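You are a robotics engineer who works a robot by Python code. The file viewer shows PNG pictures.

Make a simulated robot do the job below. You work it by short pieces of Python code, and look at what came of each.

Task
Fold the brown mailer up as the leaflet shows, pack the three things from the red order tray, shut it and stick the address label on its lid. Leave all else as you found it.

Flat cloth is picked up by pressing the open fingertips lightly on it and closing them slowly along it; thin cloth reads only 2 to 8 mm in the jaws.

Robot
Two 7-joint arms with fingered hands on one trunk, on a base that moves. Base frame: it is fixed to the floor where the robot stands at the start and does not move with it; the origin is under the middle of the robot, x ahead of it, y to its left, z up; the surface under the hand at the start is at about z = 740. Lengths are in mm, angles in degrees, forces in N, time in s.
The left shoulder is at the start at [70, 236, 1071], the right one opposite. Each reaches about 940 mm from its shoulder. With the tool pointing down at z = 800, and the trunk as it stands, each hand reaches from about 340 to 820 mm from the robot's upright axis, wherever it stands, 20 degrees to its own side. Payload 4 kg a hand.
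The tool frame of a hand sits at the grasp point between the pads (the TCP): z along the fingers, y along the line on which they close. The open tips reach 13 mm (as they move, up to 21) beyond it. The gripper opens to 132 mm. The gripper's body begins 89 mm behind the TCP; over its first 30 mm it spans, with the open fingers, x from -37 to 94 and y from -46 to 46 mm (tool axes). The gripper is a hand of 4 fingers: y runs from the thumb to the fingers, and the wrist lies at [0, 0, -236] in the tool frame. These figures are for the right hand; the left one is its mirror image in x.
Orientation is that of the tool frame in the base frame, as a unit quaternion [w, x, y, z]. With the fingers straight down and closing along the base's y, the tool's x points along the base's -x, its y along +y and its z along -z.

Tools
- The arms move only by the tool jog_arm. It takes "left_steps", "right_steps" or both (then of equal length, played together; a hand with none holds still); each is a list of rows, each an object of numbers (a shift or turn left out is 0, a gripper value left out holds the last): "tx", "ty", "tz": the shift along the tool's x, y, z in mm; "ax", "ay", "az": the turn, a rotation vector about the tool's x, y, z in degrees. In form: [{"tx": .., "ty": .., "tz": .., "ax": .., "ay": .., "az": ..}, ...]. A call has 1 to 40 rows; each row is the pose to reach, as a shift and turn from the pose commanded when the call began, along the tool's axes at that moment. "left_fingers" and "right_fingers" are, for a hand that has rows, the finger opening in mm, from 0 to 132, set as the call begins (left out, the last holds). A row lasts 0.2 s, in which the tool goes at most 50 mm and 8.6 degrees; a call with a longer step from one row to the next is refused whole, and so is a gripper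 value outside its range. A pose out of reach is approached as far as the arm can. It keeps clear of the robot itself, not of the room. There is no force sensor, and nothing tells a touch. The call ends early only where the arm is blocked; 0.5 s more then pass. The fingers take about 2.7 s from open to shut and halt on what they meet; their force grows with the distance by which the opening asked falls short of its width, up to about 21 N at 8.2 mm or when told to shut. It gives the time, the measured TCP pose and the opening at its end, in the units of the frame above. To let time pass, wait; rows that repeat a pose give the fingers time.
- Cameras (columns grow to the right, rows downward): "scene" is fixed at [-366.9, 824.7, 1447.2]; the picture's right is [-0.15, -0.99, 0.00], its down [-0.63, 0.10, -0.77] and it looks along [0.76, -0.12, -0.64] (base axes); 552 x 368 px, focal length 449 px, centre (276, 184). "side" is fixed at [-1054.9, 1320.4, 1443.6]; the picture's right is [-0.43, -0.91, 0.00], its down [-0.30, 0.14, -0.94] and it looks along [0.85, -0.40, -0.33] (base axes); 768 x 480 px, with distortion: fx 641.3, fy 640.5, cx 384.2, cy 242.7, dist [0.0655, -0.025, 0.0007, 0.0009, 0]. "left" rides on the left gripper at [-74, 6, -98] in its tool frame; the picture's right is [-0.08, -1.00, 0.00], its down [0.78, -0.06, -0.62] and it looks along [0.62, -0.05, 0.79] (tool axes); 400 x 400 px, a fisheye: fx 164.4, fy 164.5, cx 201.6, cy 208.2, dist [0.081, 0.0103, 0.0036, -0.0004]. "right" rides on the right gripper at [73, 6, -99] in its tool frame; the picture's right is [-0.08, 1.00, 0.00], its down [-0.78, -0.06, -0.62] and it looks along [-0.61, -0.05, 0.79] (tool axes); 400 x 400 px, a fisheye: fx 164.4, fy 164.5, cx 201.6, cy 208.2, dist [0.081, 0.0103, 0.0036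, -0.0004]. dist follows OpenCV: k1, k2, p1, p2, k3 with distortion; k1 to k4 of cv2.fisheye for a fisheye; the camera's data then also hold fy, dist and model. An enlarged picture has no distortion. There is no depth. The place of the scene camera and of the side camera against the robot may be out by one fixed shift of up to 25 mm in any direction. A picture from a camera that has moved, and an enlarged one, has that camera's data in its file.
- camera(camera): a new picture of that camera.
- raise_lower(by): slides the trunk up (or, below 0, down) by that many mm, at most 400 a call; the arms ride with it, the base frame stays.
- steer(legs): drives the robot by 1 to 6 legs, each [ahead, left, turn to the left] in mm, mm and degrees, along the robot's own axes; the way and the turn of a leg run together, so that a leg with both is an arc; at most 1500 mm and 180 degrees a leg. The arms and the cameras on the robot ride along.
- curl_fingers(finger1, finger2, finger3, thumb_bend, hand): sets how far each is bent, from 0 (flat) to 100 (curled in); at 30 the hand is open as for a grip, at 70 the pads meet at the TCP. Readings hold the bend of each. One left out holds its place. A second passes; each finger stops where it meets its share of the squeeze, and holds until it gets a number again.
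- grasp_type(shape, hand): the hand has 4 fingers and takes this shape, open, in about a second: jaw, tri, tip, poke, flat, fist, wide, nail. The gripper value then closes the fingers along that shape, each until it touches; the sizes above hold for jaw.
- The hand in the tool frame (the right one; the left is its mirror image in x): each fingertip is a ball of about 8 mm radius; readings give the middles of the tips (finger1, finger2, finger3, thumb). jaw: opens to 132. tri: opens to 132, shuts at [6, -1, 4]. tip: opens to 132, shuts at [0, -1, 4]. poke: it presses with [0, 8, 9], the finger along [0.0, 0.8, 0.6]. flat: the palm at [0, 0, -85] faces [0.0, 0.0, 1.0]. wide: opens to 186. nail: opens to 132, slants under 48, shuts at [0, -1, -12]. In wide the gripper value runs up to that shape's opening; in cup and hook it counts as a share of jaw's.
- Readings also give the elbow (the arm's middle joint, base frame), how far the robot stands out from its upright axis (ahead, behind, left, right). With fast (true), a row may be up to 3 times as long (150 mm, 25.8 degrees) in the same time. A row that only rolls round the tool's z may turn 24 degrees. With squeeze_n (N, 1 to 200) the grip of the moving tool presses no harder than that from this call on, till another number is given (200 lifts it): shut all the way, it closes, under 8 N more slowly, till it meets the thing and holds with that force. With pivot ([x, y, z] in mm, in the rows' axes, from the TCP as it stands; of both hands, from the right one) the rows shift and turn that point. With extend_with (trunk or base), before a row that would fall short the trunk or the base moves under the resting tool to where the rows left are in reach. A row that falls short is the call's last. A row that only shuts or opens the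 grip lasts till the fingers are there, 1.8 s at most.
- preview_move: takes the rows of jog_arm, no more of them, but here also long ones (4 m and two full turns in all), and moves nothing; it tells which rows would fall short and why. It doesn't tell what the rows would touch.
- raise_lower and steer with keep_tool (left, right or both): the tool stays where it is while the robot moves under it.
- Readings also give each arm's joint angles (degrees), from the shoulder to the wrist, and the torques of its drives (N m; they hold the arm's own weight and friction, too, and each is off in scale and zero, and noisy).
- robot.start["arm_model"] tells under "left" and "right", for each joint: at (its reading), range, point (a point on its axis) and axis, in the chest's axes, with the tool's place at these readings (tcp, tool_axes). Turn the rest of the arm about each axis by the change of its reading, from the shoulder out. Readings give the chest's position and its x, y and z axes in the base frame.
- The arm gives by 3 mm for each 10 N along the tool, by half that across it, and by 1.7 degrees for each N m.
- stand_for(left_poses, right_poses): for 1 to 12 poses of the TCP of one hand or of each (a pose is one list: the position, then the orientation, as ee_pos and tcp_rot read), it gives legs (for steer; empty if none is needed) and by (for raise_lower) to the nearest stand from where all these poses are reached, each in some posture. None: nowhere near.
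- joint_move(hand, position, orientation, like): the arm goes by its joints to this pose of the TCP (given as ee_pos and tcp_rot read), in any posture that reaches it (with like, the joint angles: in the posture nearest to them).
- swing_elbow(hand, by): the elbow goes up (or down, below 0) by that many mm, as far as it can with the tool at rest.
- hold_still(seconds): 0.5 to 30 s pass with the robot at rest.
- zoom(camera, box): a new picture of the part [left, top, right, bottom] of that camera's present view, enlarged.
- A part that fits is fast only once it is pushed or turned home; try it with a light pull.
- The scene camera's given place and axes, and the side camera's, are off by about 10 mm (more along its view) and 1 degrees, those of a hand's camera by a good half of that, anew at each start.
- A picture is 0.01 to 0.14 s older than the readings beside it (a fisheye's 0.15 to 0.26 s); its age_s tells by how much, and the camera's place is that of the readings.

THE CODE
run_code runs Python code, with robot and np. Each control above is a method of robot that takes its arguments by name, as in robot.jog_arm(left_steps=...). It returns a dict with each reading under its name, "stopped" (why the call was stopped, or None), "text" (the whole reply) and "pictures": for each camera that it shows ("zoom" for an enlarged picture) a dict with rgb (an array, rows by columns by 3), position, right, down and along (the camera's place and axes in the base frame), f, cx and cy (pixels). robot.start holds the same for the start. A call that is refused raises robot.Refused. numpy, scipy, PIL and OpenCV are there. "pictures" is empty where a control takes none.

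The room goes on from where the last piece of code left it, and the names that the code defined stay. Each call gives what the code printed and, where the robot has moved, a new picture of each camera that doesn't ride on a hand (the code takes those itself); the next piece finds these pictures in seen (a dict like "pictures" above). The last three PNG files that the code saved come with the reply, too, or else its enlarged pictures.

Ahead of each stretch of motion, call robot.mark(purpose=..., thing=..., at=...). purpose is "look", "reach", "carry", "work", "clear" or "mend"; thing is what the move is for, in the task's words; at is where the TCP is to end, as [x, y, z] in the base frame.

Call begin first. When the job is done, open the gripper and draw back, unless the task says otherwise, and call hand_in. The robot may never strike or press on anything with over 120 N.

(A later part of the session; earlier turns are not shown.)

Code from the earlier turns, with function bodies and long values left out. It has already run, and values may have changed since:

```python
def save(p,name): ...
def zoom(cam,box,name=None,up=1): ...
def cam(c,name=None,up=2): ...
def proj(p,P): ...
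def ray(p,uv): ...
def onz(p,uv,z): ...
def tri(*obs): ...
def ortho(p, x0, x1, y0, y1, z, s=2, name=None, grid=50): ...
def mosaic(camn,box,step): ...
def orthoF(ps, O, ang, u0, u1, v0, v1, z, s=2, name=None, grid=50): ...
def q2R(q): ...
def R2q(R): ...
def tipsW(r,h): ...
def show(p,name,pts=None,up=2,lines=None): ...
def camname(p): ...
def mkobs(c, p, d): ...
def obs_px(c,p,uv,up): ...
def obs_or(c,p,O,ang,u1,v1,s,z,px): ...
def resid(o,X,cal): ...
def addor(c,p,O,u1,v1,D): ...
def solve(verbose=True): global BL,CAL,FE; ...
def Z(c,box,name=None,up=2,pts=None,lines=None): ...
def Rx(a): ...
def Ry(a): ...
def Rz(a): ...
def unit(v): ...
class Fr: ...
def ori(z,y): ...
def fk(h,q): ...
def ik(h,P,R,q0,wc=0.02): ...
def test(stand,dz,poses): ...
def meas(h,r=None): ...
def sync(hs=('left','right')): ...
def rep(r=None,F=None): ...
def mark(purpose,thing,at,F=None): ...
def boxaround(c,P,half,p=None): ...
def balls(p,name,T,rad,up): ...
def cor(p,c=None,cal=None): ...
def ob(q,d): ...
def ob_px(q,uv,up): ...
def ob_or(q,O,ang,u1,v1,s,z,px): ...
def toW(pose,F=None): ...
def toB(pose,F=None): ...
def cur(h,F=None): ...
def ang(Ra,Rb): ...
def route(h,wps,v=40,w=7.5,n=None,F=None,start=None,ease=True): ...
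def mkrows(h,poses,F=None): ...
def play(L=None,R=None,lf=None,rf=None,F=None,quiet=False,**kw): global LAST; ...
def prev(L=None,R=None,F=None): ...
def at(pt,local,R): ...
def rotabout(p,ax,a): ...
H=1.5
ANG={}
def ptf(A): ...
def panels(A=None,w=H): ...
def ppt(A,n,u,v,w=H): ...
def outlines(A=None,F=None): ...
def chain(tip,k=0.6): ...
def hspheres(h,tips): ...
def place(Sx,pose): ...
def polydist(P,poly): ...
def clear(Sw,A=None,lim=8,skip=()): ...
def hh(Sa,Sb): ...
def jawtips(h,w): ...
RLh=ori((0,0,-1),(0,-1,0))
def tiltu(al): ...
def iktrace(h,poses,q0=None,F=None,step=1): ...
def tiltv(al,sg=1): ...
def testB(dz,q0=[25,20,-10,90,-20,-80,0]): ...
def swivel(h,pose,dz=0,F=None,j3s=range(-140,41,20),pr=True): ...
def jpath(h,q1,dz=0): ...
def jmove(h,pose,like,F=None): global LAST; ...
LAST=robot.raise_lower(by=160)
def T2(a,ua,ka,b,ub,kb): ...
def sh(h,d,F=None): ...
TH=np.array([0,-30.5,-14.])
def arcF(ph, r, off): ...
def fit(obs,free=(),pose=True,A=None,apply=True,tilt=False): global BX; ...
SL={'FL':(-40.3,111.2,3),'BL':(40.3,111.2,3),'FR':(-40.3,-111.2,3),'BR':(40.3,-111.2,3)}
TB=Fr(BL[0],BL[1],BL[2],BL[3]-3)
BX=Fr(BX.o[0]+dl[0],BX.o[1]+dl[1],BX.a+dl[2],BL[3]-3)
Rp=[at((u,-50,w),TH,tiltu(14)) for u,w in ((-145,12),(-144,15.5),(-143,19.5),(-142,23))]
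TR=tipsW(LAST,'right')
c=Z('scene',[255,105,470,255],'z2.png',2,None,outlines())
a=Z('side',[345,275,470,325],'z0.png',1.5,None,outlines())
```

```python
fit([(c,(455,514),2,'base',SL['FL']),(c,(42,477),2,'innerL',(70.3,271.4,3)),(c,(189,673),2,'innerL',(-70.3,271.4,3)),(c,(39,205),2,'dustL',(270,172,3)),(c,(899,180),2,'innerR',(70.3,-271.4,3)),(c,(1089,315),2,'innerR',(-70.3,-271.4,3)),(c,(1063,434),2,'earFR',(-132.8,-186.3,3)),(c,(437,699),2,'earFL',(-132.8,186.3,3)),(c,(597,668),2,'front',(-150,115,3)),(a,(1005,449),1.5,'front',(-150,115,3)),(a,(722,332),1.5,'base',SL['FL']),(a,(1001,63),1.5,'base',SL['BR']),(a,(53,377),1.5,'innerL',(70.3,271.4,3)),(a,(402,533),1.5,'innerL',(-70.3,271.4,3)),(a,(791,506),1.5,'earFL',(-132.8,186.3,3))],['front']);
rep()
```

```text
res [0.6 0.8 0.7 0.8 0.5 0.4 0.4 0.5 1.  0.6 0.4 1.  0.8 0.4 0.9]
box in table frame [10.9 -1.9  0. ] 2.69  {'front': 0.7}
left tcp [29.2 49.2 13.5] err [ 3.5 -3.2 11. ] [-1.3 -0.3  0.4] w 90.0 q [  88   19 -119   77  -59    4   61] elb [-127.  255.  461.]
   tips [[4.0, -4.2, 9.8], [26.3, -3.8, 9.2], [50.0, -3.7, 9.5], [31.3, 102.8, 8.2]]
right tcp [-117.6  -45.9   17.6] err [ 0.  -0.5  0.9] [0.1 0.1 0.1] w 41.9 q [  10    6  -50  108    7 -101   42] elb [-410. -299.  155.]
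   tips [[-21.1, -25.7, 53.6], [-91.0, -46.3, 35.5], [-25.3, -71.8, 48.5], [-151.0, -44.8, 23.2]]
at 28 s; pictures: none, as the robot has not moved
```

```python
ANG['front']=0
BXn=Fr(*TB.w((-84,0,0))[:2],TB.a,TB.o[2])
Lp1=route('left',[((28,48,22),RLh),((30,38,22),RLh),((30,38,10),RLh)],v=8)
Lend=toB(toW(((30,38,10),RLh),BXn))
Lp2=route('left',[Lend],v=20,start=Lp1[-1])
Rpre=toB(toW(at((-168,-95,-13),TH,tiltu(31)),BXn));Rmid=toB(toW(at((-165,-90,25),TH,tiltu(26)),BXn))
Rp=route('right',[Rmid,Rpre],v=20)
print(len(Lp1),len(Lp2),len(Rp))
def arcF(ph,r,off,v=-95): return ppt({'front':ph},'front',-76-r,v,H+off)
arc=[at(arcF(ph,60,-10.5),TH,tiltu(np.interp(ph,[0,60,125],[31,22,20]))) for ph in np.arange(0,126,12.5)]
prev(Lp1+Lp2,Rp+[toB(toW(x,BXn)) for x in arc])
nailtips=[[23,101,-11],[0,30,-11],[-23,100,-10],[0,-30.5,-14]]
Sl=place(hspheres('left',[[-23,67,5],[0,67,5],[23,67,5],[0,-68,4]]),((30,38,14),RLh))
for ph,x in zip(np.arange(0,126,12.5),arc):
    Sr=place(hspheres('right',nailtips),x);print(ph,hh(Sl,Sr),clear(Sr,{'front':ph}))
```

```text
7 7 10
every row is in reach
left fingertips at the last pose, as now bent (base frame): [[336.0, 425.0, 747.0], [358.0, 433.0, 747.0], [380.0, 440.0, 747.0], [327.0, 535.0, 748.0]]
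right fingertips at the last pose, as now bent (base frame): [[418.0, 391.0, 842.0], [360.0, 350.0, 817.0], [429.0, 346.0, 837.0], [304.0, 333.0, 798.0]]
0.0 ('f1', 'tip1', 36.4) {'front': ('thtip', -0.1), 'table': ('th', -22.0)}
12.5 ('f1', 'tip1', 37.6) {'front': ('thtip', -0.1), 'table': ('th', -8.0)}
25.0 ('f1', 'tip1', 37.5) {'front': ('thtip', -0.1), 'table': ('th', 5.8)}
37.5 ('f1', 'tip1', 37.5) {'front': ('thtip', -0.1)}
50.0 ('f1', 'tip1', 38.4) {'front': ('thtip', -0.1)}
62.5 ('f1', 'tip1', 40.9) {'front': ('thtip', -0.0)}
75.0 ('cam', 'cam', 41.4) {'front': ('thtip', 0.0)}
87.5 ('cam', 'cam', 35.1) {'front': ('thtip', 0.0)}
100.0 ('cam', 'cam', 29.1) {'front': ('thtip', 0.1)}
112.5 ('cam', 'cam', 23.6) {'front': ('thtip', 0.1)}
125.0 ('cam', 'cam', 19.2) {'front': ('thtip', 0.1)}
at 28 s; pictures: scene, side
```

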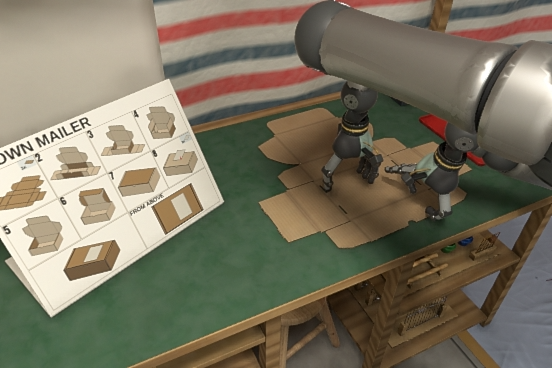

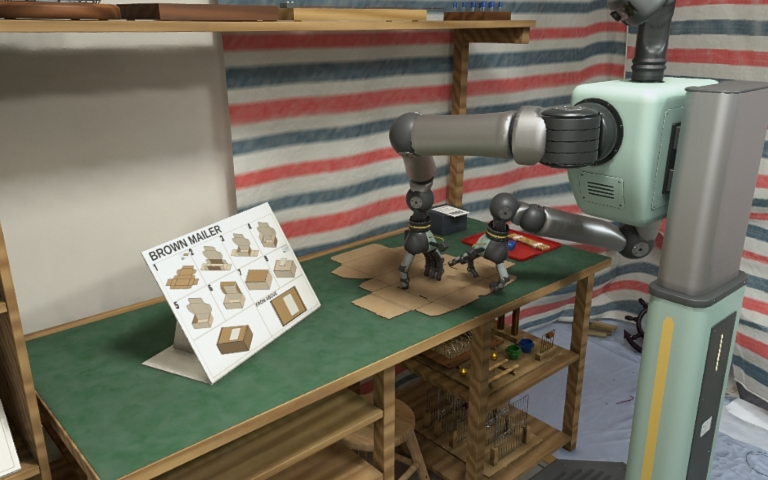

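```python
mark('work','brown mailer, slide to the table edge',Lend[0])
Lp1=[((27,51,14),RLh),((28,46,22),RLh),((30,40,22),RLh),((30,38,19),RLh),((30,38,14),RLh),((30,38,10),RLh),((30,38,10),RLh)]
Rp=route('right',[Rmid,Rpre],n=12)
play(Lp1+Lp2,Rp,lf=118,F=BX,quiet=True)
BX=BXn;rep();print(LAST['left_joint torques'])
c=Z('scene',[265,125,500,300],'z2.png',2,None,outlines());a=Z('side',[370,275,560,340],'z0.png',1.5,None,outlines())
```

```text
left tcp [32.  37.4 13.2] err [ 2.  -0.6  3.2] [-0.4 -0.1  0.1] w 117.8 q [  88   23 -118   98  -62   -6   74] elb [-51. 275. 460.]
   tips [[10.1, -29.8, 8.4], [31.8, -29.8, 8.7], [55.8, -29.3, 9.1], [32.3, 106.5, 8.7]]
right tcp [-134.8  -94.2   -8.3] err [-0.2  0.8  1. ] [ 0.   0.3 -0.2] w 41.9 q [  35   29 -100  125   -6  -96  105] elb [-199. -448.  223.]
   tips [[-53.3, -71.3, 53.8], [-114.5, -93.9, 16.5], [-52.6, -118.0, 55.8], [-168.4, -94.1, -12.6]]
[20.92, -0.14, 3.06, 2.46, -0.61, 0.7, -0.02]
at 32 s; pictures: scene, side, z2.png, z0.png
```

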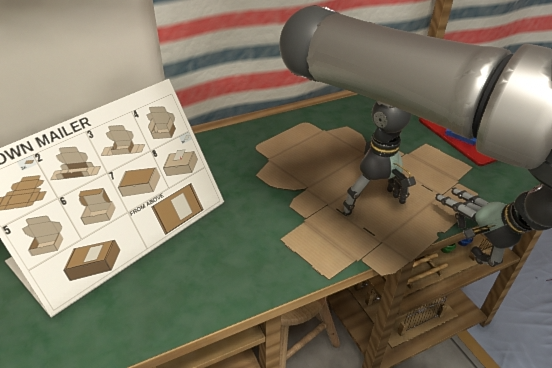

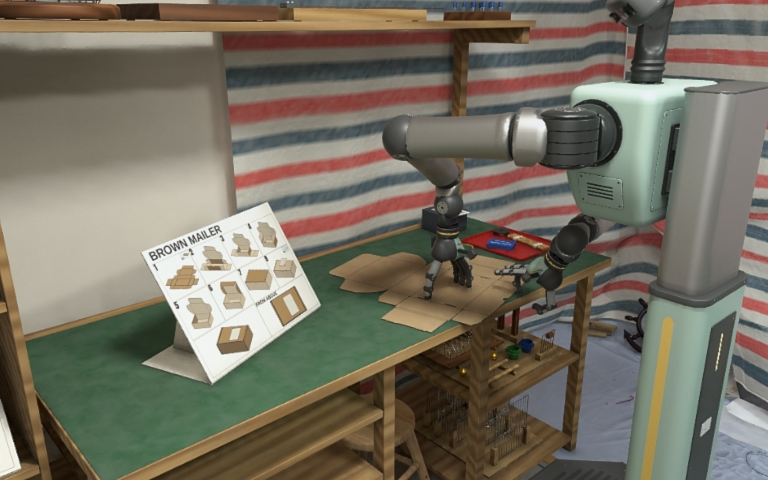

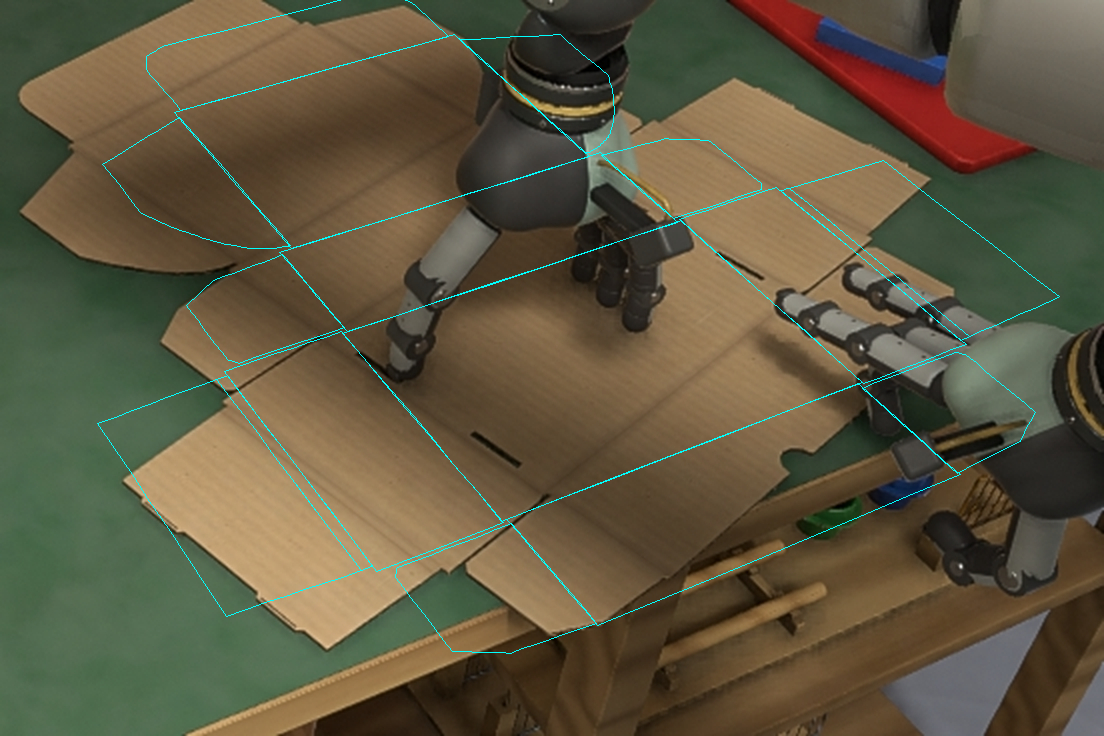

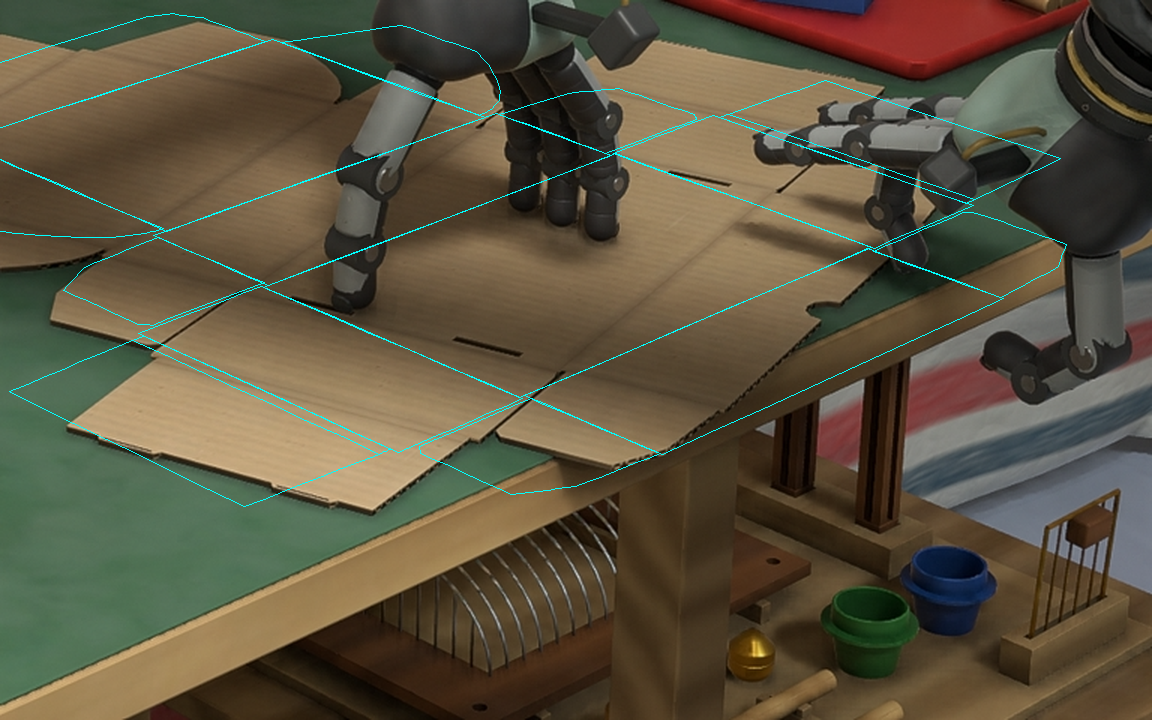

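```python
fit([(c,(496,449),2,'base',SL['FL']),(c,(740,265),2,'base',SL['FR']),(c,(123,481),2,'innerL',(70.3,271.4,3)),(c,(327,647),2,'innerL',(-70.3,271.4,3)),(c,(21,211),2,'dustL',(270,172,3)),(c,(735,78),2,'innerR',(70.3,-271.4,3)),(c,(930,178),2,'innerR',(-70.3,-271.4,3)),(a,(488,346),1.5,'base',SL['FL']),(a,(699,178),1.5,'base',SL['FR']),(a,(67,426),1.5,'innerL',(70.3,271.4,3)),(a,(374,508),1.5,'innerL',(-70.3,271.4,3))]);rep()
TL=tipsW(LAST,'left');print(LAST['left_fingertips'])
Z('side',boxaround('side',TL[:3],9),'z0.png',1.5,TL);Z('side',boxaround('side',TL[3:],9),'z1.png',1.5,TL);Z('left',[70,130,320,240],'z2.png',2,TL);
```

```text
res [0.4 0.3 0.9 0.5 0.3 0.5 0.3 0.3 0.2 0.1 0.9]
box in table frame [-48.6  -3.1   0. ] 16.13  {}
left tcp [ 7.9 39.8 13.2] err [ 1.7 -1.1  3.2] [-0.4  0.   0.1] w 117.8 q [  88   23 -118   98  -62   -6   74] elb [ -6. 291. 460.]
   tips [[-31.8, -18.6, 8.4], [-10.9, -24.7, 8.7], [12.3, -30.9, 9.1], [27.4, 106.1, 8.7]]
right tcp [-188.9  -40.2   -8.3] err [0.  0.8 1. ] [ 0.1  0.3 -0.2] w 41.9 q [  35   29 -100  125   -6  -96  105] elb [-349. -363.  223.]
   tips [[-104.2, -40.9, 53.8], [-169.2, -45.6, 16.5], [-116.4, -86.0, 55.8], [-221.1, -30.8, -12.6]]
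[[-22.0, 67.1, 5.2], [-0.3, 67.2, 5.0], [23.7, 66.7, 4.6], [0.4, -69.1, 4.1]]
at 32 s; pictures: z0.png, z1.png, z2.png
```

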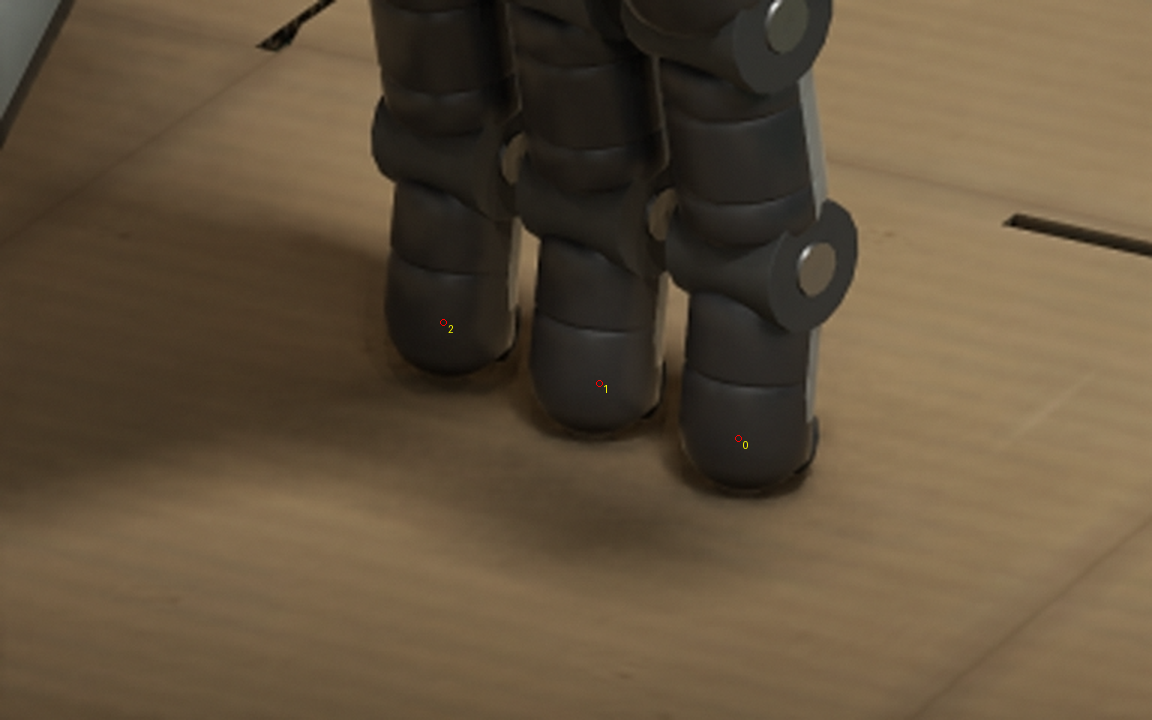

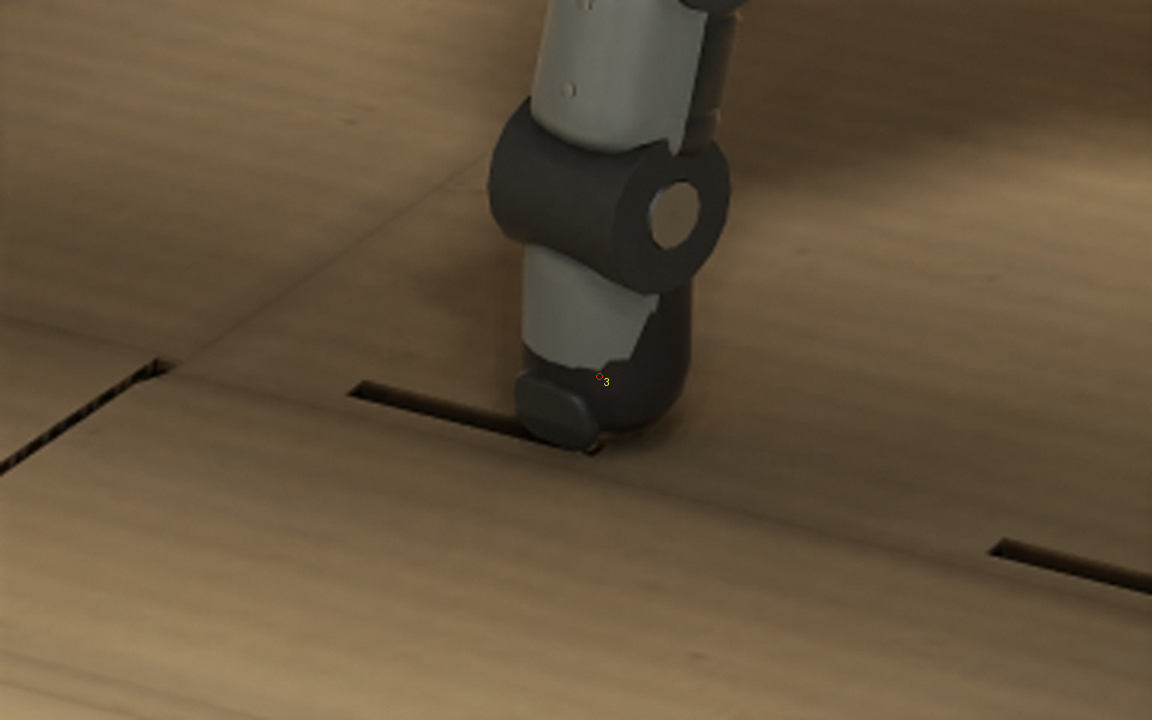

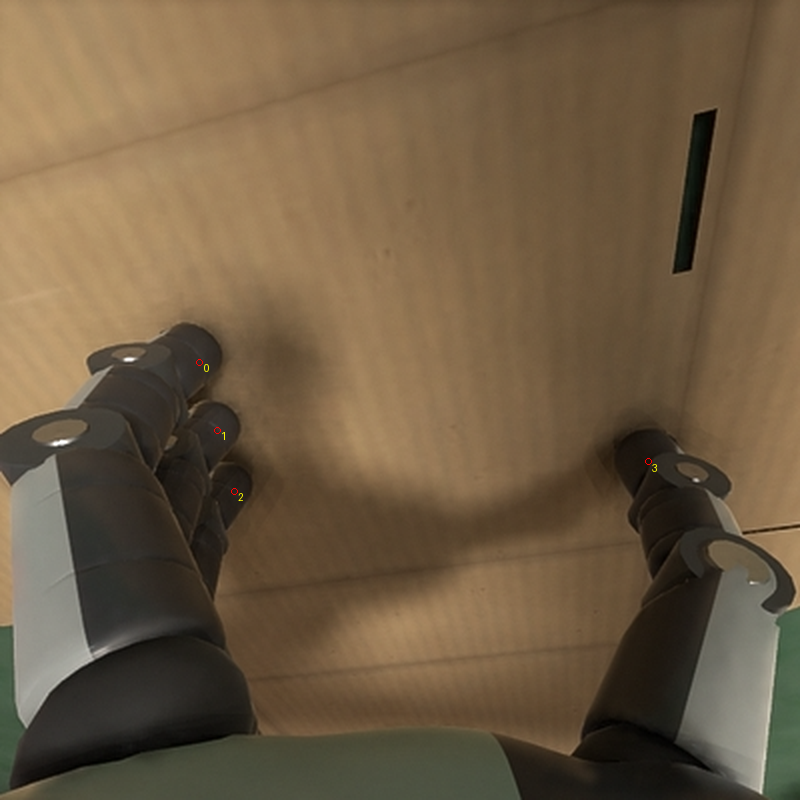

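```python
P0,R0=cur('left')
HOLD=((30,24,8),RLh)
Lp1=[(P0+[0,0,7],R0)]+route('left',[((20,31,24),Rz(-7)@RLh),((30,24,20),RLh)],n=4,ease=False,start=(P0+[0,0,7],R0))+[((30,24,13),RLh),HOLD,HOLD]
Lend=toB(toW(HOLD,BXn))
Lp2=route('left',[Lend],v=14,w=4,start=HOLD)
mark('mend','brown mailer, slide to the table edge',Lend[0])
play(Lp1+Lp2,None,lf=132,quiet=True)
BX=BXn;rep();print(LAST['left_joint torques'])
c=Z('scene',[265,125,500,300],'z2.png',2,None,outlines());a=Z('side',[370,275,560,340],'z0.png',1.5,None,outlines())
```

```text
left tcp [33.  23.  12.5] err [ 3.  -1.   4.5] [-0.5 -0.3  0.4] w 131.6 q [  88   21 -117   97  -62   -6   75] elb [-45. 261. 461.]
   tips [[10.6, -51.4, 7.8], [33.2, -49.8, 7.9], [55.5, -50.6, 7.5], [32.5, 98.4, 8.8]]
right tcp [-134.6  -94.3   -8.2] err [0.  0.7 1.1] [ 0.   0.3 -0.2] w 41.9 q [  35   29 -100  125   -6  -96  105] elb [-203. -446.  223.]
   tips [[-53.1, -71.4, 53.9], [-114.3, -93.9, 16.6], [-52.4, -118.1, 55.9], [-168.2, -94.2, -12.5]]
[20.43, -1.14, 3.18, 2.43, -0.38, 0.99, -0.22]
at 35 s; pictures: scene, side, z2.png, z0.png
```

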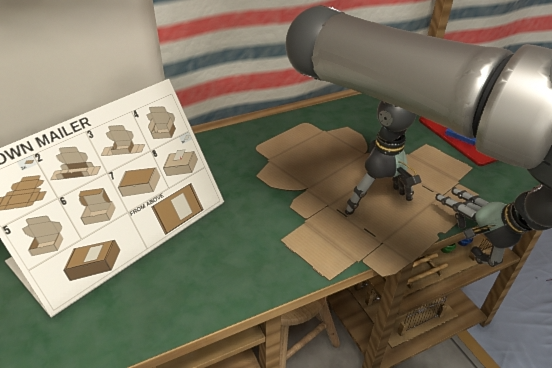

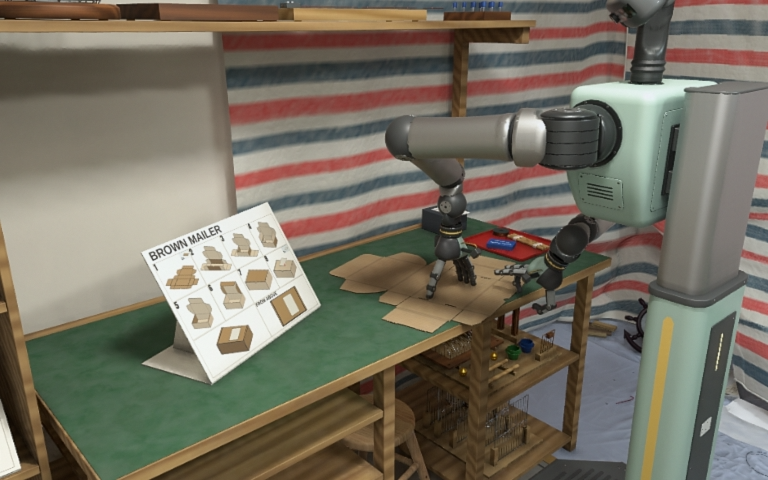

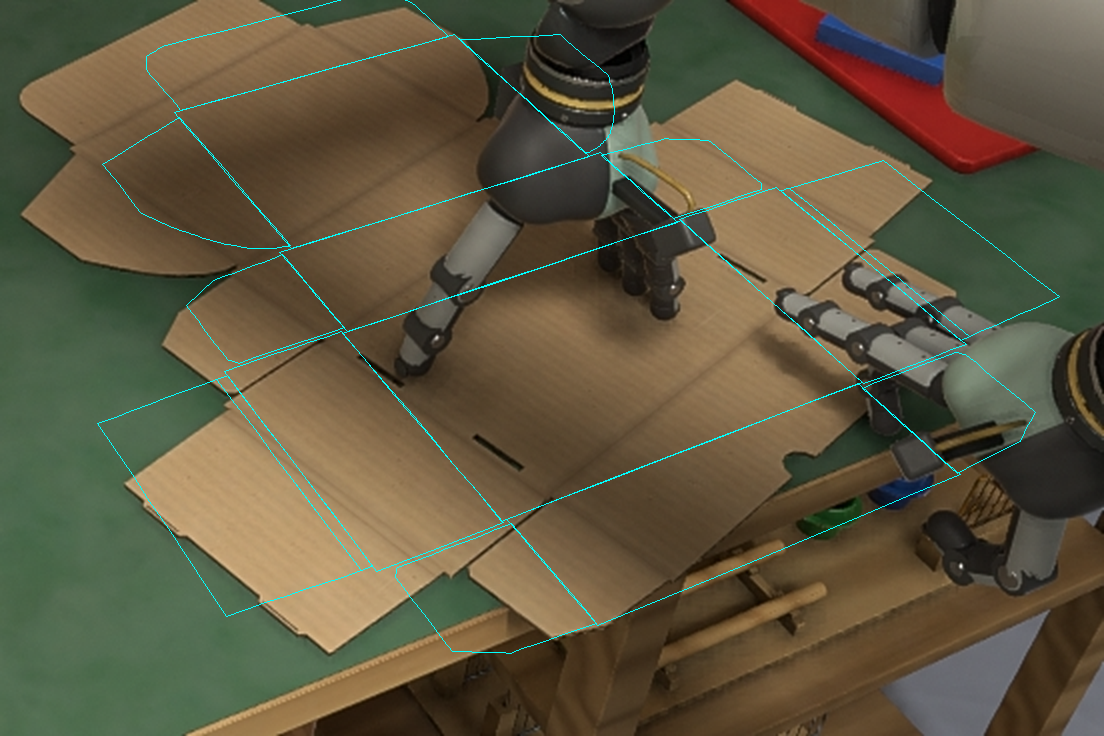

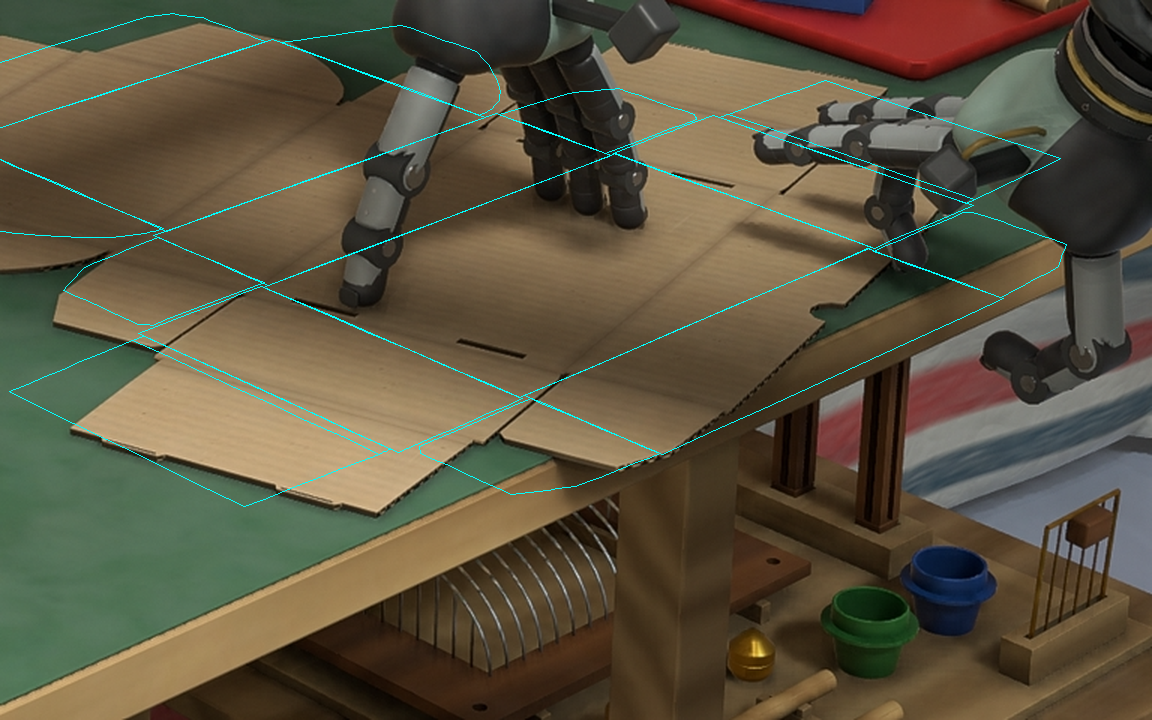

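```python
BX=Fr(*TB.w((-50,-3,0))[:2],TB.a+16,TB.o[2])
fit([(c,(498,452),2,'base',SL['FL']),(c,(381,370),2,'base',SL['BL']),(c,(125,484),2,'innerL',(70.3,271.4,3)),(c,(330,651),2,'innerL',(-70.3,271.4,3)),(c,(22,214),2,'dustL',(270,172,3)),(c,(737,80),2,'innerR',(70.3,-271.4,3)),(c,(932,181),2,'innerR',(-70.3,-271.4,3)),(a,(492,348),1.5,'base',SL['FL']),(a,(702,180),1.5,'base',SL['FR']),(a,(71,428),1.5,'innerL',(70.3,271.4,3)),(a,(378,511),1.5,'innerL',(-70.3,271.4,3))]);rep()
print(TB.b(BX.w([(-150,115,0),(-143,106,0),(-145,162,0)])))
Z('side',[440,300,500,335],'z0.png',1.5,None,outlines()+[TB.w([(-204,200,0),(-204,-200,0)])]);
def HS(h,r=None): return hspheres(h,(r or LAST)[h+'_fingertips'])
Sl=place(HS('left'),toB(meas('left')))
def fpose(ph,r,v,tl,off=-10.5): return at(arcF(ph,r,off,v),TH,tiltu(tl))
key=[(0,68,106,31,-14),(10,67,104,31,-10.5),(22,63,90,30,-10.5),(30,61,40,29,-10.5),(38,60,-20,28,-10.5),(50,60,-70,26,-10.5),(70,60,-95,22,-10.5),(90,60,-98,20,-10.5),(110,60,-98,20,-10.5),(125,60,-98,20,-10.5)]
for k in key:
    x=fpose(*k);Sr=place(hspheres('right',nailtips),x);St=TB.b(BX.w(Sr[:,:3]));dt=np.hypot(np.maximum(-204-St[:,0],0),np.maximum(St[:,2],0))-Sr[:,3]
    print(k,hh(Sl,Sr),clear(Sr,{'front':k[0]}),'table',dt.min().round(1))
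```

```text
res [0.3 0.3 0.6 0.4 0.1 0.5 0.4 0.3 0.3 0.1 0.7]
box in table frame [-51.1  -2.7   0. ] 16.15  {}
left tcp [ 7.2 24.7 12.5] err [ 2.6 -1.8  4.5] [-0.6 -0.1  0.4] w 131.6 q [  88   21 -117   97  -62   -6   75] elb [ -1. 275. 461.]
   tips [[-35.0, -40.6, 7.8], [-12.8, -45.3, 7.9], [8.4, -52.3, 7.5], [27.7, 97.2, 8.8]]
right tcp [-186.4  -41.3   -8.2] err [0.2 0.7 1.1] [ 0.1  0.3 -0.2] w 41.9 q [  35   29 -100  125   -6  -96  105] elb [-350. -360.  223.]
   tips [[-101.7, -42.0, 53.9], [-166.8, -46.6, 16.6], [-114.0, -87.0, 55.9], [-218.7, -31.9, -12.5]]
[[-227.13   66.      0.  ]
 [-217.9    59.31    0.  ]
 [-235.4   112.54    0.  ]]
(0, 68, 106, 31, -14) ('th', 'tip3', 35.6) {'front': ('thtip', 3.4), 'earFL': ('thtip', 5.8), 'table': ('th', -25.5)} table 5.9
(10, 67, 104, 31, -10.5) ('cam', 'f3', 27.2) {'front': ('thtip', -0.1), 'earFL': ('thtip', 4.3), 'table': ('th', -10.2)} table 5.5
(22, 63, 90, 30, -10.5) ('cam', 'f3', 8.0) {'front': ('thtip', -0.1), 'table': ('th', 2.8)} table 7.3
(30, 61, 40, 29, -10.5) ('cam', 'f2', -9.0) {'front': ('thtip', -0.1)} table 11.9
(38, 60, -20, 28, -10.5) ('f1', 'f1', -17.0) {'front': ('thtip', -0.1)} table 18.3
(50, 60, -70, 26, -10.5) ('f2', 'tip1', 14.3) {'front': ('thtip', -0.0)} table 29.6
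(70, 60, -95, 22, -10.5) ('f3', 'tip1', 33.7) {'front': ('thtip', -0.0)} table 44.6
(90, 60, -98, 20, -10.5) ('cam', 'cam', 34.6) {'front': ('thtip', 0.0)} table 52.2
(110, 60, -98, 20, -10.5) ('body', 'cam', 28.9) {'front': ('thtip', 0.1)} table 52.2
(125, 60, -98, 20, -10.5) ('body', 'cam', 15.9) {'front': ('thtip', 0.1)} table 47.4
at 35 s; pictures: z0.png
```

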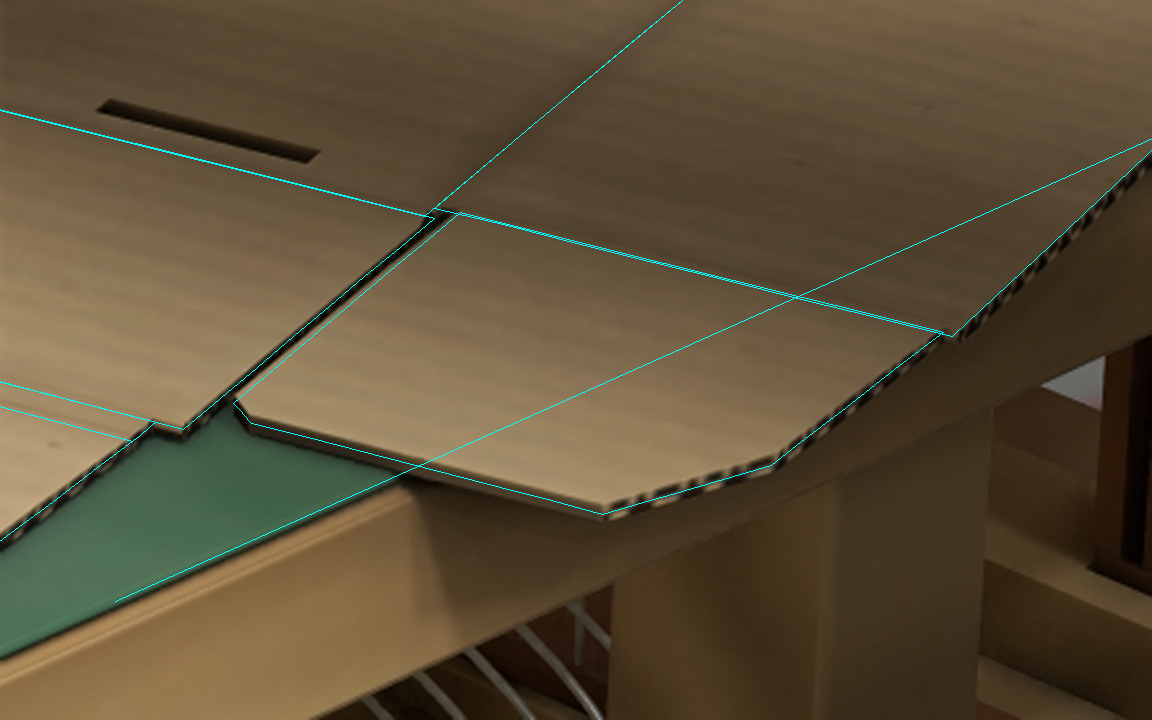

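```python
def jawtips(h,w):
    m=1 if h=='right' else -1;y=w/2+8
    return [[m*23,y,5],[0,y,5],[-m*23,y,5],[0,-y-1.5,4]]
JW=56;TJ=np.array(jawtips('right',JW)[3],float)
def fpose(ph,r,v,tl,off=-10.5): return at(arcF(ph,r,off,v),TJ,tiltu(tl))
key=[(0,86,75,42,-16),(0,68,104,42,-15),(10,67,103,42,-10.5),(20,62,85,42,-10.5),(24,60,35,42,-10.5),(28,60,-25,42,-10.5),(45,60,-80,36,-10.5),(70,60,-98,28,-10.5),(90,60,-100,24,-10.5),(110,60,-100,22,-10.5),(125,60,-100,22,-10.5)]
Sj=hspheres('right',jawtips('right',JW))
for k in key:
    x=fpose(*k);Sr=place(Sj,x);St=TB.b(BX.w(Sr[:,:3]));dt=np.hypot(np.maximum(-207-St[:,0],0),np.maximum(St[:,2],0))-Sr[:,3]
    print(k,hh(Sl,Sr),clear(Sr,{'front':k[0]}),'table',dt.min().round(1))
Rp=route('right',[fpose(*k) for k in key],v=25);prev(None,Rp);iktrace('right',Rp,step=4)
```

```text
(0, 86, 75, 42, -16) ('cam', 'f3', 39.5) {'table': ('thtip', -23.4)} table 11.6
(0, 68, 104, 42, -15) ('cam', 'f3', 37.1) {'front': ('th', 2.3), 'earFL': ('th', 6.3), 'table': ('thtip', -22.4)} table 2.4
(10, 67, 103, 42, -10.5) ('cam', 'f3', 28.6) {'front': ('th', -0.4), 'earFL': ('th', 4.9), 'table': ('thtip', -6.1)} table 2.3
(20, 62, 85, 42, -10.5) ('cam', 'f3', 9.6) {'front': ('thtip', -0.1), 'table': ('thtip', 3.9)} table 3.9
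(24, 60, 35, 42, -10.5) ('cam', 'f2', 0.1) {'front': ('thtip', -0.1), 'table': ('thtip', 7.4)} table 7.4
(28, 60, -25, 42, -10.5) ('cam', 'f1', 19.9) {'front': ('thtip', -0.0)} table 11.5
(45, 60, -80, 36, -10.5) ('f1', 'tip1', 32.8) {'front': ('thtip', -0.0)} table 27.6
(70, 60, -98, 28, -10.5) ('f1', 'tip1', 39.8) {'front': ('thtip', 0.0)} table 45.4
(90, 60, -100, 24, -10.5) ('f2', 'tip1', 36.8) {'front': ('thtip', 0.0), 'earFR': ('thtip', 7.4)} table 52.6
(110, 60, -100, 22, -10.5) ('f3', 'tip1', 32.0) {'front': ('thtip', 0.1), 'earFR': ('thtip', 7.4)} table 52.6
(125, 60, -100, 22, -10.5) ('body', 'cam', 27.1) {'front': ('thtip', 0.1), 'earFR': ('thtip', 7.5)} table 47.8
every row is in reach
right fingertips at the last pose, as now bent (base frame): [[461.0, 420.0, 866.0], [417.0, 365.0, 838.0], [486.0, 382.0, 867.0], [369.0, 334.0, 817.0]]
0 e0.0 m17 [ 31  25 -93 123 -19 -98 110] [-361. -353.  198.]
4 e0.0 m19 [  42   12 -104  115  -20  -96  113] [-280. -293.  219.]
8 e0.0 m20 [  43    9 -100  113  -17  -95  104] [-270. -276.  222.]
12 e0.0 m20 [ 45  25 -97 124 -25 -89 108] [-299. -371.  247.]
16 e0.0 m18 [ 10  20 -52 126  23 -95  17] [-440. -301.  153.]
19 e0.0 m15 [  13    8  -44  114   25 -100    5] [-395. -245.  149.]
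at 35 s; pictures: scene, side
```

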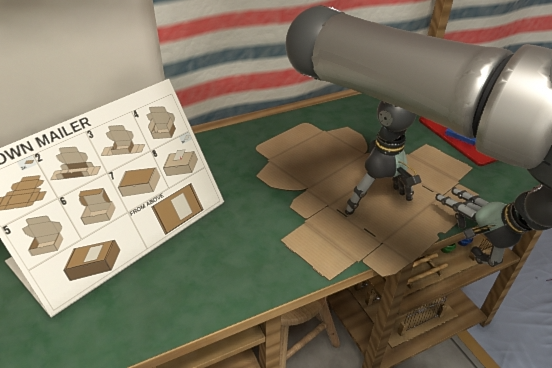

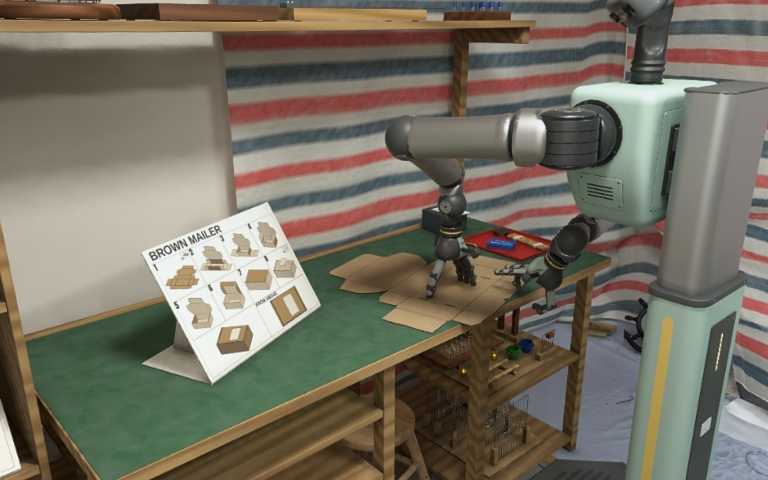

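```python
x0=fpose(0,88,92,44,-17)
mark('reach','brown mailer, front wall corner',x0[0])
LAST=robot.grasp_type(shape='jaw',hand='right')
play(None,route('right',[x0],n=9),rf=JW)
print(LAST['right_fingertips'])
TR=tipsW(LAST,'right');Z('side',boxaround('side',TR,22),'z0.png',1.5,TR,outlines());cam('right','z1.png');
```

```text
left tcp [ 7.  25.3 12.6] err [ 2.4 -1.2  4.6] [-0.3 -0.1  0.4] w 132.2 q [  88   21 -117   97  -62   -6   75] elb [ -5. 275. 463.]
   tips [[-34.6, -39.9, 7.8], [-12.7, -45.7, 7.9], [9.2, -52.2, 8.6], [27.9, 98.2, 9.0]]
right tcp [-140.4   93.1   12.1] err [-0.6  1.1 -1.3] [-0.   0.   0.1] w 52.3 q [  49    5 -115  112  -12  -95  115] elb [-238. -253.  253.]
   tips [[-113.0, 116.3, 31.5], [-112.8, 92.6, 31.5], [-113.9, 70.6, 31.2], [-164.2, 93.3, -15.0]]
[[23.1, 33.2, 5.1], [-0.6, 33.3, 5.3], [-22.6, 32.3, 4.7], [0.2, -36.0, 3.0]]
at 39 s; pictures: scene, side, z0.png, z1.png
```

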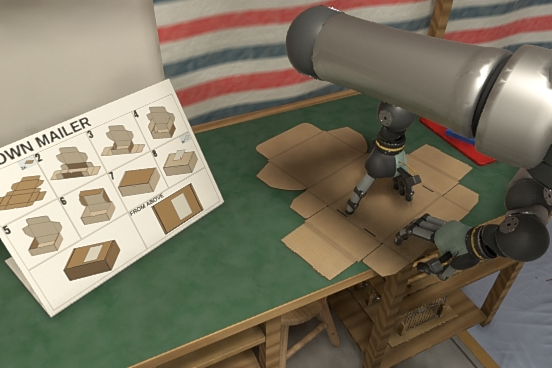

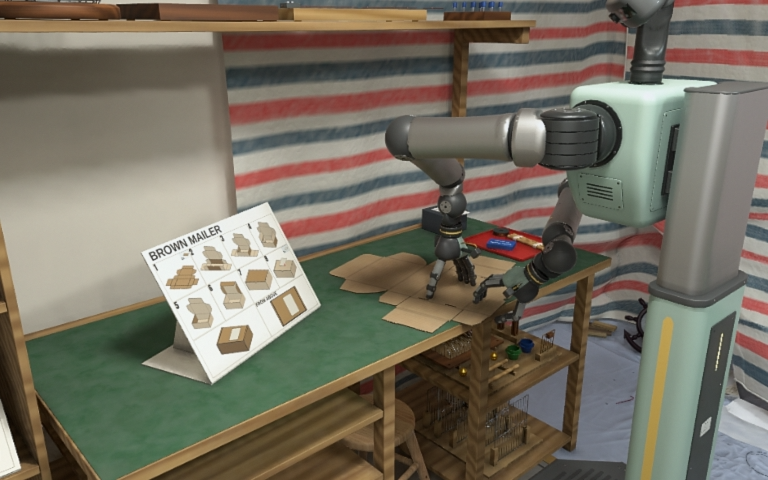

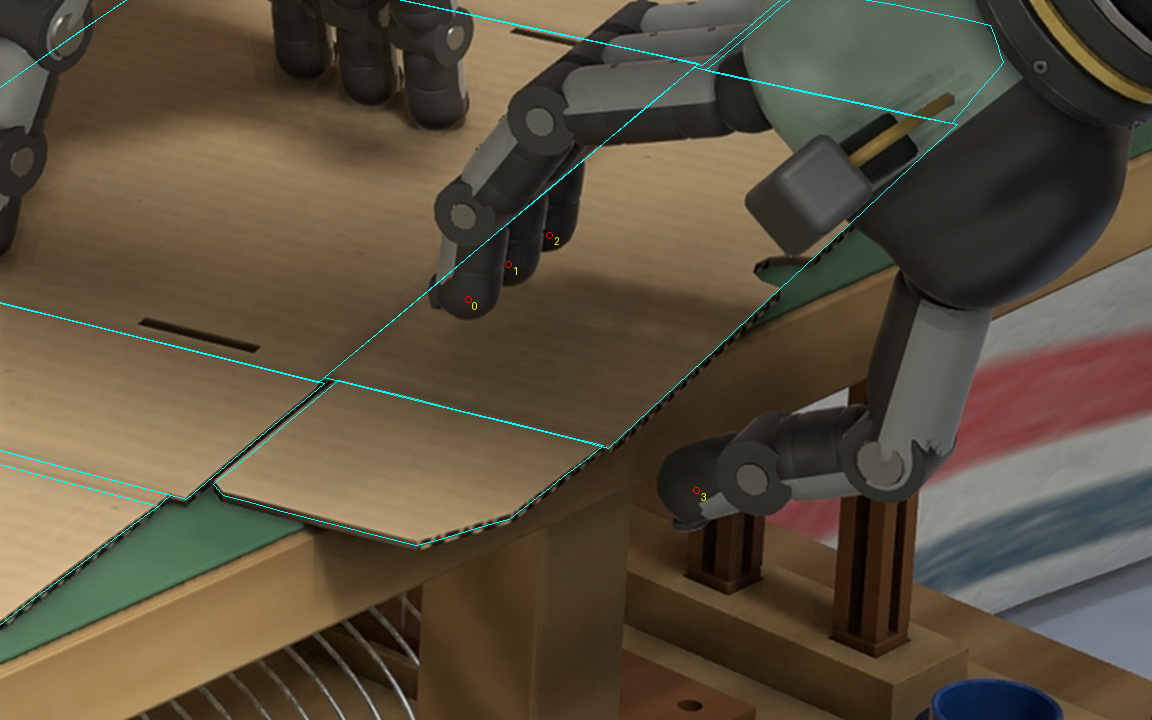

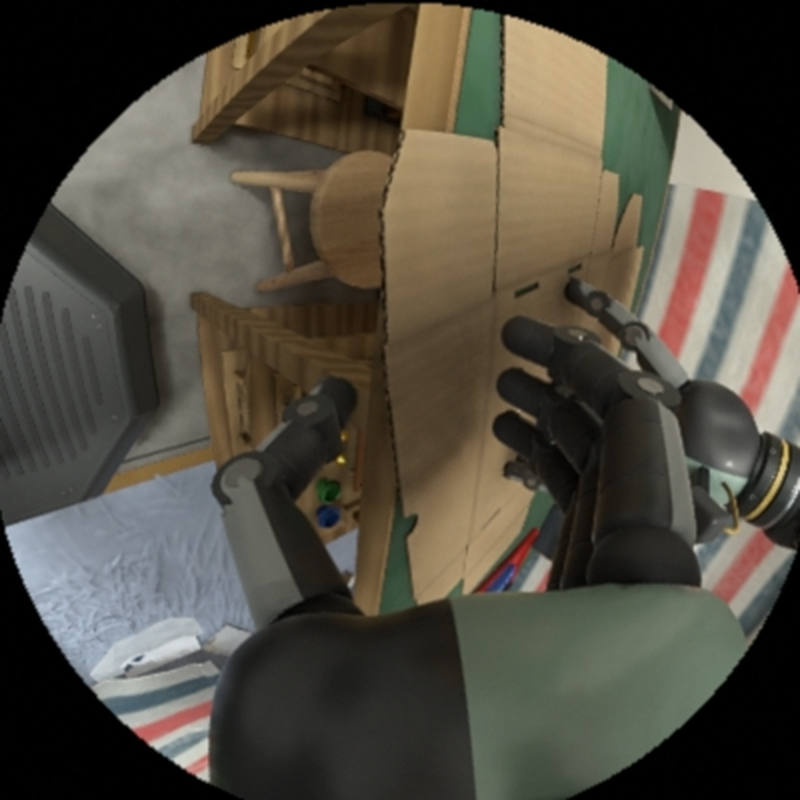

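```python
TJ=np.array([0,-35,3.])
key=[(0,68,105,44,-15),(8,67,104,44,-10.5),(20,62,88,46,-10.5)]
Rp=route('right',[fpose(*k) for k in key],v=9)
mark('work','brown mailer, front wall',Rp[-1][0])
t0=np.array(LAST['right_joint torques'])
play(route('left',[sh('left',(0,0,-3))],n=2),Rp)
print(np.array(LAST['right_joint torques'])-t0,LAST['right_fingertips'])
TR=tipsW(LAST,'right');Z('side',boxaround('side',TR,35),'z0.png',1.5,TR,outlines({'front':20}));cam('right','z1.png');
```

```text
left tcp [ 6.3 24.5 11.4] err [ 1.7 -2.   6.4] [-0.5 -0.3  0.3] w 132.1 q [  88   21 -117   97  -62   -6   75] elb [ -3. 276. 461.]
   tips [[-35.7, -41.0, 5.2], [-13.4, -46.4, 6.9], [8.5, -53.0, 7.6], [27.5, 97.4, 7.6]]
right tcp [-116.4   91.    40.7] err [-0.7  3.   0.6] [ 0.1 -0.   0.2] w 58.1 q [  51    6 -111  114  -13  -95  112] elb [-235. -260.  260.]
   tips [[-88.0, 113.9, 63.3], [-88.2, 91.9, 63.3], [-88.8, 68.3, 63.1], [-142.0, 91.0, 9.7]]
[ 3.74  2.21  1.67 -0.19 -0.05 -0.94 -0.06] [[22.8, 36.0, 4.9], [0.8, 35.8, 4.7], [-22.8, 35.2, 4.3], [0.1, -40.1, 3.1]]
at 41 s; pictures: scene, side, z0.png, z1.png
```

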